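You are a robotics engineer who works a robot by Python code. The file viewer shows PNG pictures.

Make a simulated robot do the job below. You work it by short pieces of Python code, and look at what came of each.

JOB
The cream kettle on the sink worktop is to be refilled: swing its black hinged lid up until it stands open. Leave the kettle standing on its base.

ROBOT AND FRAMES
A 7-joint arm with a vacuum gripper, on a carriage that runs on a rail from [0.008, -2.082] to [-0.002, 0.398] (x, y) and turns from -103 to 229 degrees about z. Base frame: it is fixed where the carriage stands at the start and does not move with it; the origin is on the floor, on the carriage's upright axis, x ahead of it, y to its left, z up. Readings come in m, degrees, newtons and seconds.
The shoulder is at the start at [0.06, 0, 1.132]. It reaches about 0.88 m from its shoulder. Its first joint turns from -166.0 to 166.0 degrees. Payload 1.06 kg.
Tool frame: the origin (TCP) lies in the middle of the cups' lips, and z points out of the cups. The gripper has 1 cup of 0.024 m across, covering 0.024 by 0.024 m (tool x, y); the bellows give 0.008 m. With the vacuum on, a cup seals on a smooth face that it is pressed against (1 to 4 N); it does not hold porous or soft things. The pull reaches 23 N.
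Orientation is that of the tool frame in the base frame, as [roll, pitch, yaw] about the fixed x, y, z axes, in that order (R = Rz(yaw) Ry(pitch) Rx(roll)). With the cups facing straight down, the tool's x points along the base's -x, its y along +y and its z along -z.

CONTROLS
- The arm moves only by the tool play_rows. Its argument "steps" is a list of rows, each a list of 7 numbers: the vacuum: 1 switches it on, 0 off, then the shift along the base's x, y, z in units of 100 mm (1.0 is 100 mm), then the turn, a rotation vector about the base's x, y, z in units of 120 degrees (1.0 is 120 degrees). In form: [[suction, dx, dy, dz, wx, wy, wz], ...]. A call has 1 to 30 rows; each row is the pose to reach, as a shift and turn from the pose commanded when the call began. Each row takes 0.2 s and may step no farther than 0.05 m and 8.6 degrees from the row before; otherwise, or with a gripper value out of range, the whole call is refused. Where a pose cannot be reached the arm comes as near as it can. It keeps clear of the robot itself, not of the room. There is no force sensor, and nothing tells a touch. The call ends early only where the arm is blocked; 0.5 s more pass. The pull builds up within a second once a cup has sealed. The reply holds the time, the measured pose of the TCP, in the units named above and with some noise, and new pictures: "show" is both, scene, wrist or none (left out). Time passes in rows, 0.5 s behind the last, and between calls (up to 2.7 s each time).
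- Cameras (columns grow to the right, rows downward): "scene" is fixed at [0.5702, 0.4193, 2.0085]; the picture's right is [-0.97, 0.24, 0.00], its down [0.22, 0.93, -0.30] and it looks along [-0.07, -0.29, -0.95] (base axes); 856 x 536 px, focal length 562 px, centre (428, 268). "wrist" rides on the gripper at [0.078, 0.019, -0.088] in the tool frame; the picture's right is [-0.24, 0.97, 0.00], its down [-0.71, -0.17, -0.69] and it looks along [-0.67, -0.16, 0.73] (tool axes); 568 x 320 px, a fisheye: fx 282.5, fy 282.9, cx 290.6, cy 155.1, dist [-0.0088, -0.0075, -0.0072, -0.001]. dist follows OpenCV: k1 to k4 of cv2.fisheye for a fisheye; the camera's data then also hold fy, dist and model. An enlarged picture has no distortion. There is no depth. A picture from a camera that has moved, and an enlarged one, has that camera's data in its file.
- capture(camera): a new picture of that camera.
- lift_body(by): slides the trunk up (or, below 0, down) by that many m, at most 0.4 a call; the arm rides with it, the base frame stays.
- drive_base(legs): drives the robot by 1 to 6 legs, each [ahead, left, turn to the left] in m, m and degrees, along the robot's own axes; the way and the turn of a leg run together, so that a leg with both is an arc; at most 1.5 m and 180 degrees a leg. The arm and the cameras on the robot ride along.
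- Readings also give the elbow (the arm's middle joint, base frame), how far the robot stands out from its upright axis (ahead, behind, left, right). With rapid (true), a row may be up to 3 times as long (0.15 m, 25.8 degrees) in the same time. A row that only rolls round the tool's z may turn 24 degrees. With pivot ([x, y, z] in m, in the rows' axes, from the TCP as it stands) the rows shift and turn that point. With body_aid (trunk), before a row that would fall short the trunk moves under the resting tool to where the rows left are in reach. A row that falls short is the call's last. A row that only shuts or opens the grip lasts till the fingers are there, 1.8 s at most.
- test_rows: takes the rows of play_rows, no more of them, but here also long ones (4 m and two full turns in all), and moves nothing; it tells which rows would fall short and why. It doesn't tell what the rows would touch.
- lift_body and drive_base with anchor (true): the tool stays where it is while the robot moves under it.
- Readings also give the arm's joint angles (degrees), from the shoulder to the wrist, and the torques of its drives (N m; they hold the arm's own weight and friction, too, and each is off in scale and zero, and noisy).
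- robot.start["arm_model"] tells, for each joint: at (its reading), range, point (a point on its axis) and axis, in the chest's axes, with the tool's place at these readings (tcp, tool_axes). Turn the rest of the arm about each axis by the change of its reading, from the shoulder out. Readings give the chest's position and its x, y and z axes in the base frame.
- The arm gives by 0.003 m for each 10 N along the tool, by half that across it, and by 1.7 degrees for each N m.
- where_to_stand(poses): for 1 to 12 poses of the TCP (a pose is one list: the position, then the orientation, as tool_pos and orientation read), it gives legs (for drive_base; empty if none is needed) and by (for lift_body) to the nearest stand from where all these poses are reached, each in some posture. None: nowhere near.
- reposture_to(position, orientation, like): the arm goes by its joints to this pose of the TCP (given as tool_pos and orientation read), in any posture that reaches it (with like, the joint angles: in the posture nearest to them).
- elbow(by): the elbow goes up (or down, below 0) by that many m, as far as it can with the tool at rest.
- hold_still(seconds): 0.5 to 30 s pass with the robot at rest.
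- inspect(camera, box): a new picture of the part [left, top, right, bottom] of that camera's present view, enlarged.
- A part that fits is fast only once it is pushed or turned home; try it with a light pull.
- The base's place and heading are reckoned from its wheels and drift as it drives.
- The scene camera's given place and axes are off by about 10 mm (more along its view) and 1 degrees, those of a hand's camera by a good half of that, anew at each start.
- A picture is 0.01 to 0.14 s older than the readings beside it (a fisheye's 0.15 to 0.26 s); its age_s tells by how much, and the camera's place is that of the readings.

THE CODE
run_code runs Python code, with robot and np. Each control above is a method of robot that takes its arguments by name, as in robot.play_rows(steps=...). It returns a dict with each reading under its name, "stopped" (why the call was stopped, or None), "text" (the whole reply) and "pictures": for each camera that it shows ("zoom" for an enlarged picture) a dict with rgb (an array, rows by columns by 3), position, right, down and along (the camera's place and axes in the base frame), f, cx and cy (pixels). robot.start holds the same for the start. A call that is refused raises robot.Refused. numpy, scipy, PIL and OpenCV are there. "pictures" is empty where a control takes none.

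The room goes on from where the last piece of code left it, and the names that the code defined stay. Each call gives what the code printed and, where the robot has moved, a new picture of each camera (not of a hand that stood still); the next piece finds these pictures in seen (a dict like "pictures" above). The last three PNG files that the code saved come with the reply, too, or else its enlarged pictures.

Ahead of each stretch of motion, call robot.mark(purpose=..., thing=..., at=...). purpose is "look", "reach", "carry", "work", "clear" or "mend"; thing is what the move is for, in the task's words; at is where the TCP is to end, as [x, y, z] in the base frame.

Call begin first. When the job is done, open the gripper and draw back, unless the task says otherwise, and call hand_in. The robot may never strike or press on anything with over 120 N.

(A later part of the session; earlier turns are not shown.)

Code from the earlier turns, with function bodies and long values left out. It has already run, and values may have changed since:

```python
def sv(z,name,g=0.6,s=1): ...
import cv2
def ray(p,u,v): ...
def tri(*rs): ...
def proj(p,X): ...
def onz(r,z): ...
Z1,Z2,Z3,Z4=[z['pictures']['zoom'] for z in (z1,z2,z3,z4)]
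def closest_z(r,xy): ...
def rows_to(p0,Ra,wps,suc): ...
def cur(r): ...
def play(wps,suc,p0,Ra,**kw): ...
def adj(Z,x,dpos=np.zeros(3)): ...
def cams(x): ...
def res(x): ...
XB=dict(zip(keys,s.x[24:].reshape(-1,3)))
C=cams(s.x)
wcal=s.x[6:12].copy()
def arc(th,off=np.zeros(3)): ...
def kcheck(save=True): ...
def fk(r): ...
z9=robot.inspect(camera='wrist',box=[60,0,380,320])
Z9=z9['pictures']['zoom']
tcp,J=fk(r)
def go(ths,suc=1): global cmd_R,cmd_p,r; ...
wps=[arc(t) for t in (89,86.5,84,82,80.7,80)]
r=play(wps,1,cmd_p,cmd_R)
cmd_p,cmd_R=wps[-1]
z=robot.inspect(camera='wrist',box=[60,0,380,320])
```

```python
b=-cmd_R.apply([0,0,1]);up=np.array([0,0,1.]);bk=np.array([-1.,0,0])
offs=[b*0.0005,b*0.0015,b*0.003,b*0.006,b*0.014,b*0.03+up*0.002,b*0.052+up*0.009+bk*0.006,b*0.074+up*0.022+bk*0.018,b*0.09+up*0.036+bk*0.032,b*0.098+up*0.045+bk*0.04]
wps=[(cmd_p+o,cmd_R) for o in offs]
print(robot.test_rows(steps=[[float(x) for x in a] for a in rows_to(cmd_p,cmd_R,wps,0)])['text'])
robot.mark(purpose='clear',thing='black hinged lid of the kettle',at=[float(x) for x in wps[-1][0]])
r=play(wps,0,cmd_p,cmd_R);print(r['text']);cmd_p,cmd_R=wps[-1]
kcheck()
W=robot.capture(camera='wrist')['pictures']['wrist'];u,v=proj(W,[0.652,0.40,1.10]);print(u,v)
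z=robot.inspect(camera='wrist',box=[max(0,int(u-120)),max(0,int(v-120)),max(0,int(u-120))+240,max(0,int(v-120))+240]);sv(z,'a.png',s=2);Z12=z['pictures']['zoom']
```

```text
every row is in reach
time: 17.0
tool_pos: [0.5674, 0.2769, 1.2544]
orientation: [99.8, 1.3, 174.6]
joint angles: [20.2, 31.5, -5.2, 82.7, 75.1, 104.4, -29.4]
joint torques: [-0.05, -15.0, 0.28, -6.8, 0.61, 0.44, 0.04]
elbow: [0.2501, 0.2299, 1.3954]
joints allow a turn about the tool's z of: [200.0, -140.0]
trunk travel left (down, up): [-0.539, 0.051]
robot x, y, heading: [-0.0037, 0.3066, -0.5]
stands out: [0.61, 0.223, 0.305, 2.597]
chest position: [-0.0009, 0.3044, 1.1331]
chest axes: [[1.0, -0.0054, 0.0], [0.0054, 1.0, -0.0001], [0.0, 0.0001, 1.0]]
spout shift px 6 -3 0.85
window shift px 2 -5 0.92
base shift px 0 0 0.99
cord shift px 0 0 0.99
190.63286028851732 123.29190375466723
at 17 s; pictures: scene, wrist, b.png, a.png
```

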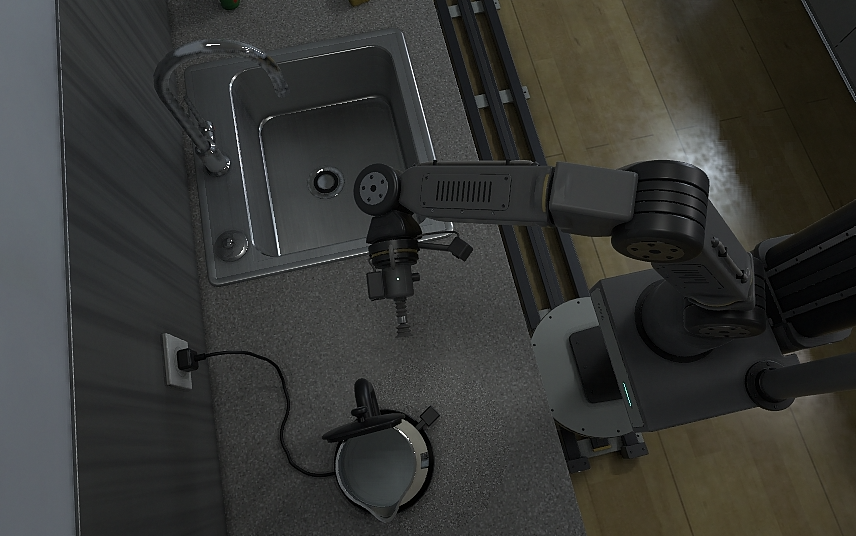

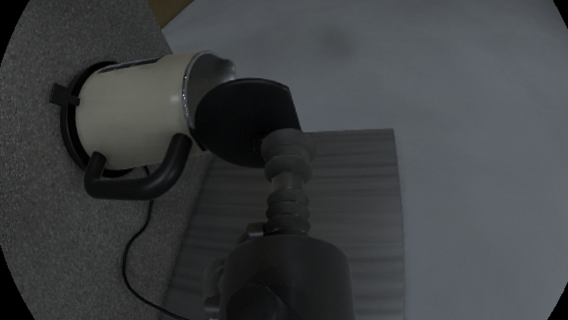

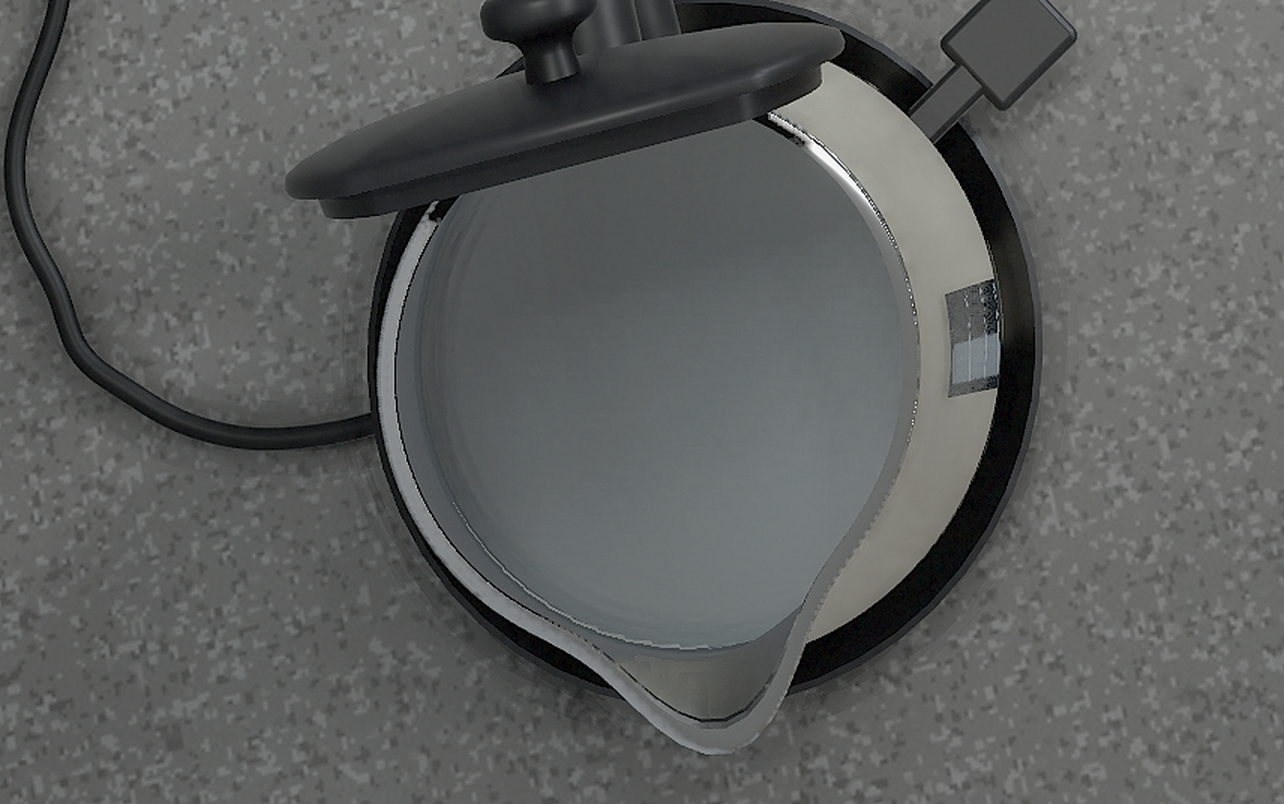

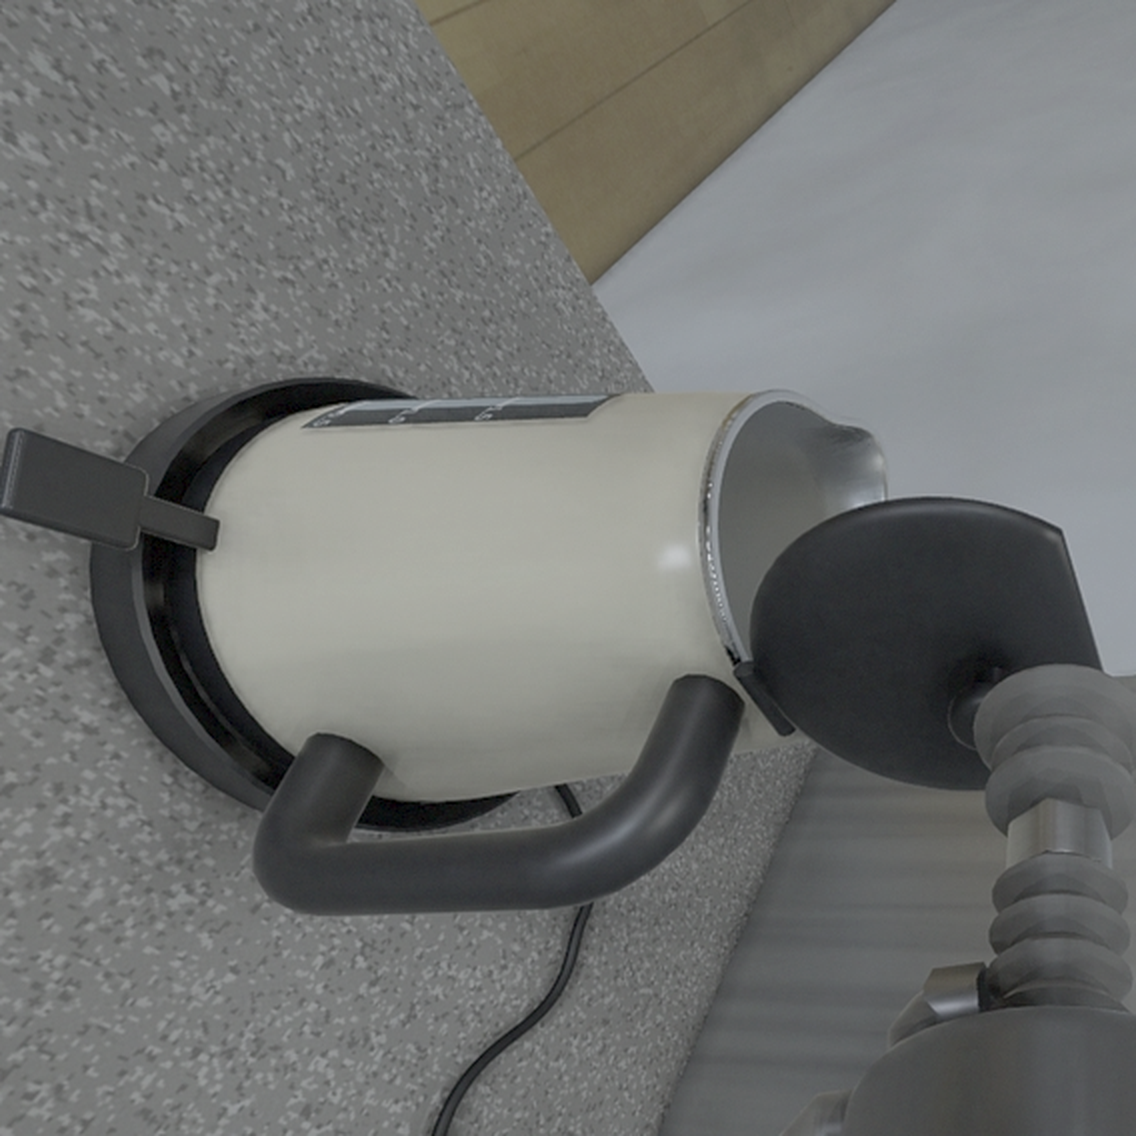

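```python
A=robot.inspect(camera='scene',box=[300,360,470,536])['pictures']['zoom']
robot.hold_still(seconds=3)
zz=robot.inspect(camera='scene',box=[300,360,470,536]);B=zz['pictures']['zoom'];sv(zz,'a.png',s=1.5)
g0,g1=[cv2.cvtColor(x['rgb'],cv2.COLOR_RGB2GRAY) for x in (A,B)]
t=cv2.matchTemplate(g1[130:280,220:500],g0[140:270,230:490],cv2.TM_CCOEFF_NORMED);print('lid shift',np.array(cv2.minMaxLoc(t)[3])-10,t.max())
C12=adj(Z12,wcal)
X,e=tri(ray(C[0],946/1.5,294/1.5),ray(C12,590/2,416/2));print('window corner',X,'was',XB['win_top1'],e)
o,d=ray(C12,1061/2,529/2);X=o+d*(0.611-o[0])/d[0];print('lid corner',X,'angle',np.degrees(np.arctan2(X[2]-1.1225,X[1]-0.365)))
```

```text
lid shift [0 0] 0.99925137
window corner [0.5829 0.4291 1.0731] was [0.5862 0.43   1.0671] [np.float64(0.0020929157239126905), np.float64(0.00209291572391243)]
lid corner [0.611  0.3871 1.2237] angle 77.65900063754736
at 20 s; pictures: scene, wrist, a.png
```

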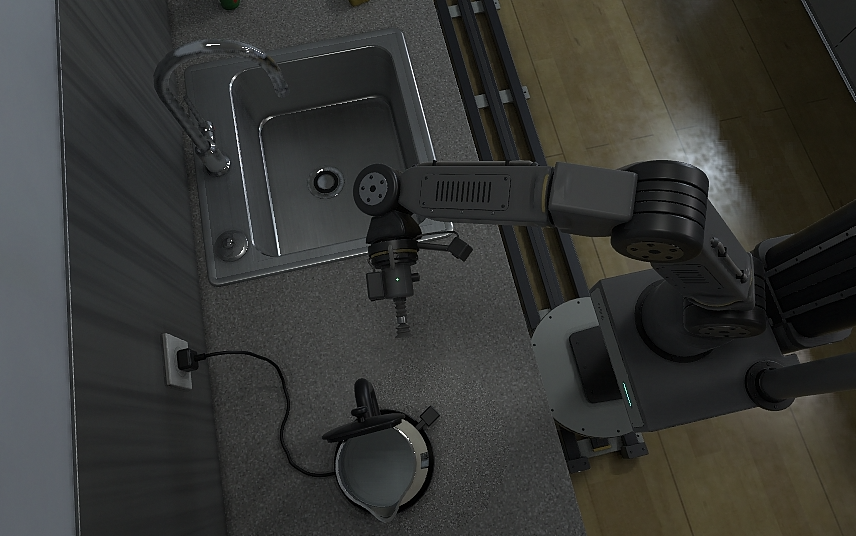

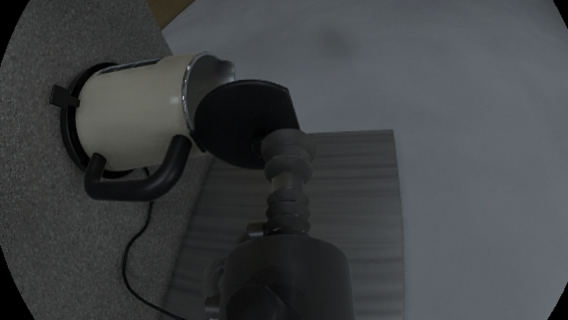

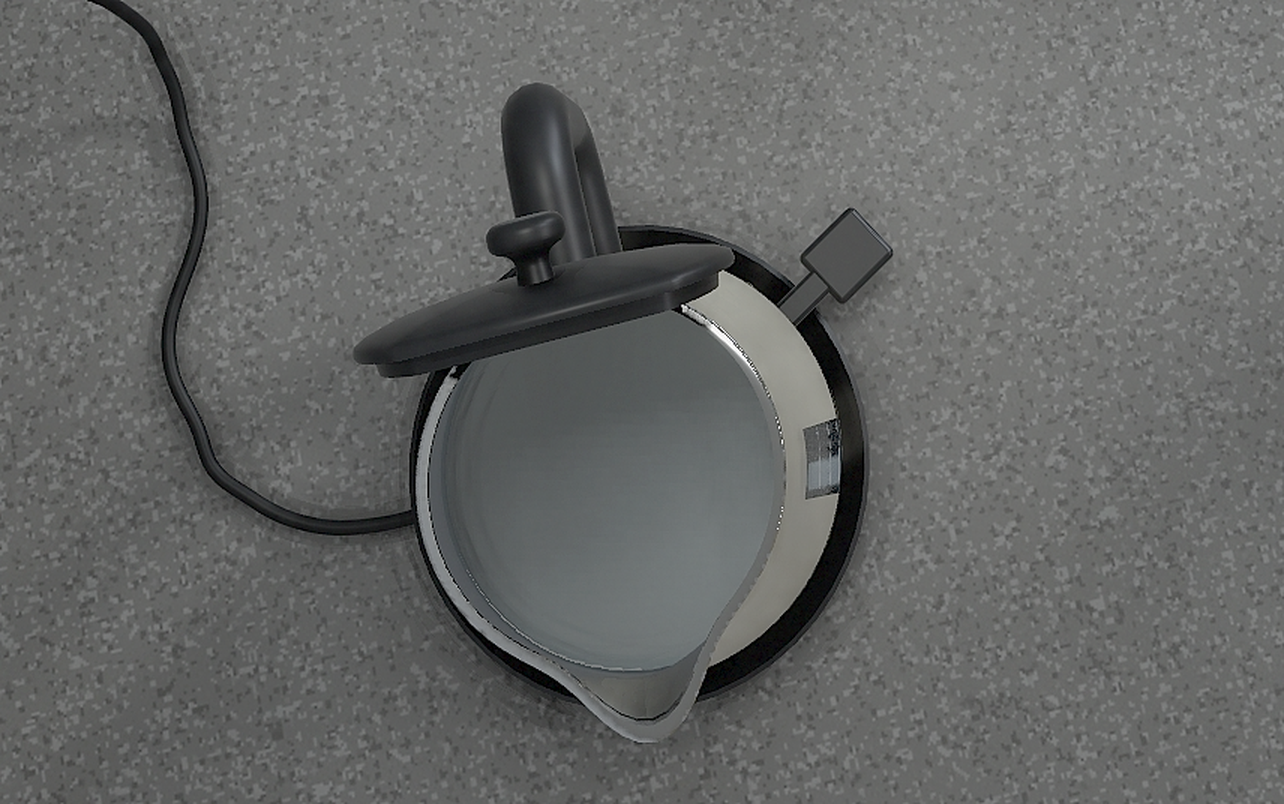

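```python
C9=adj(Z9,wcal)
print('75deg view',tri(ray(C[0],944/1.5,298/1.5),ray(C9,466/2,296/2)))
print('75deg low corner',tri(ray(C[0],1322/2,381/2),ray(C9,193/2,293/2))[0],' now',tri(ray(C[0],995/1.5,280/1.5),ray(C12,302/2,427/2))[0])
# rim of the base as a fixed reference, and the hinge
for nm,Cc,h in (('75',C9,(607,608)),('now',C12,(742,669))):
    o,d=ray(Cc,h[0]/2,h[1]/2);print(nm,'hinge end',o+d*(0.638-o[0])/d[0])
W=robot.capture(camera='wrist')['pictures']['wrist']
z=robot.inspect(camera='wrist',box=[40,50,170,185]);sv(z,'a.png',g=0.45,s=2)
Zn=robot.inspect(camera='scene',box=[320,410,430,530])['pictures']['zoom']
g0=cv2.cvtColor(Z3['rgb'],cv2.COLOR_RGB2GRAY);g1=cv2.cvtColor(Zn['rgb'],cv2.COLOR_RGB2GRAY)
for nm,(x0,y0,x1,y1) in {'lever':(640,14,725,82),'body foot':(650,150,675,300),'rim':(595,150,615,300),'spout':(420,460,520,515)}.items():
    m=12;t=cv2.matchTemplate(g1[y0-m:y1+m,x0-m:x1+m],g0[y0:y1,x0:x1],cv2.TM_CCOEFF_NORMED);print(nm,np.array(cv2.minMaxLoc(t)[3])-m,t.max())
```

```text
75deg view (array([0.5846, 0.4293, 1.0752]), [np.float64(0.0008981797781368864), np.float64(0.0008981797781367724)])
75deg low corner [0.5736 0.4303 0.9704]  now [0.5712 0.4297 0.9649]
75 hinge end [0.638  0.3697 1.1211]
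now hinge end [0.638  0.3726 1.1192]
lever [-1 -5] 0.9115728
body foot [ 2 -5] 0.8957572
rim [ 3 -2] 0.77246535
spout [ 6 -3] 0.84634596
at 20 s; pictures: a.png
```

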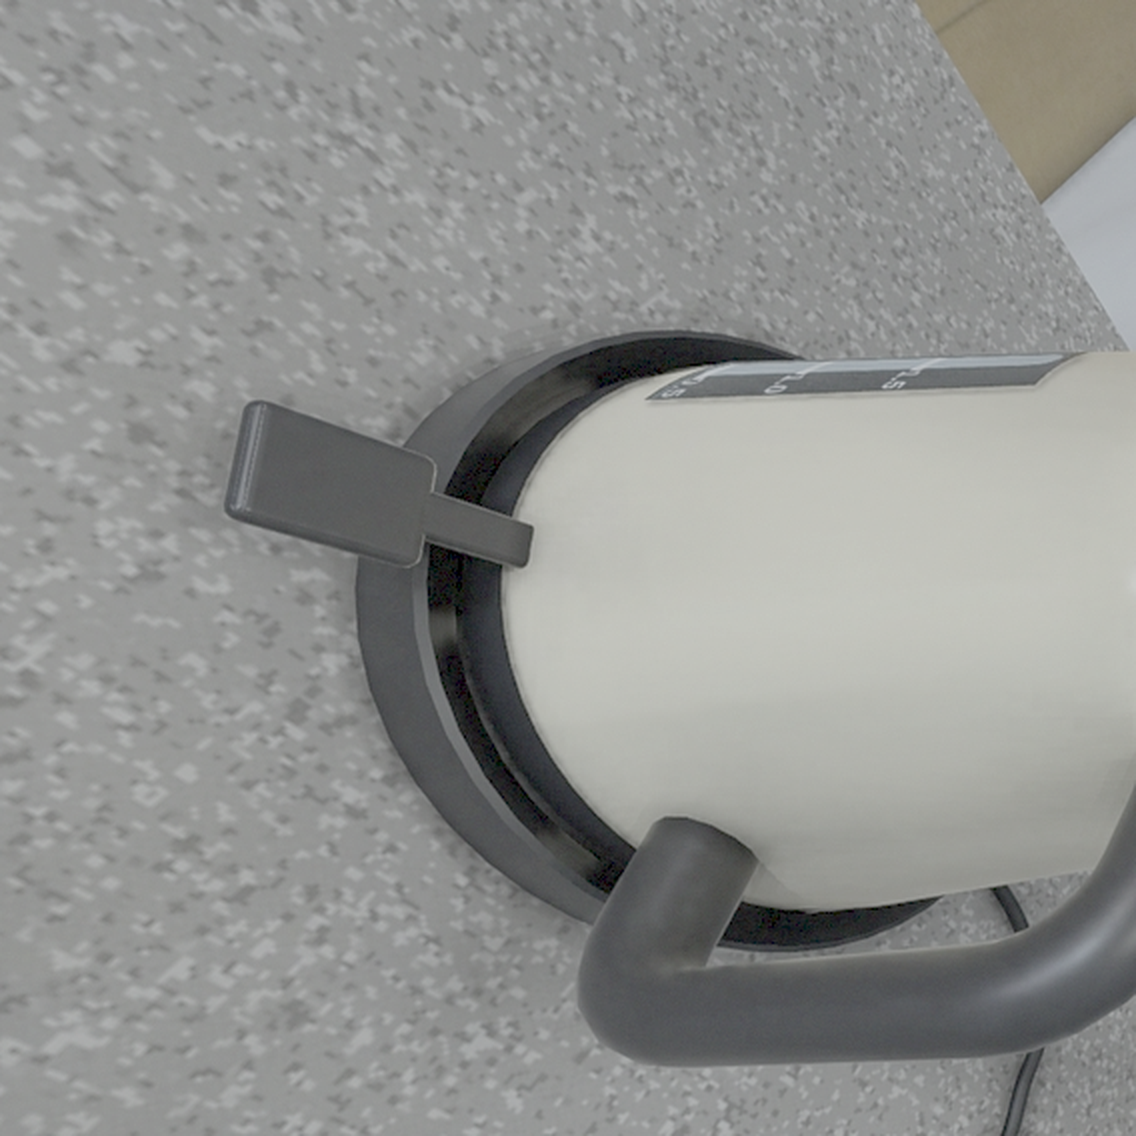

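Request:
hand_in()

```text
Handed in.
```

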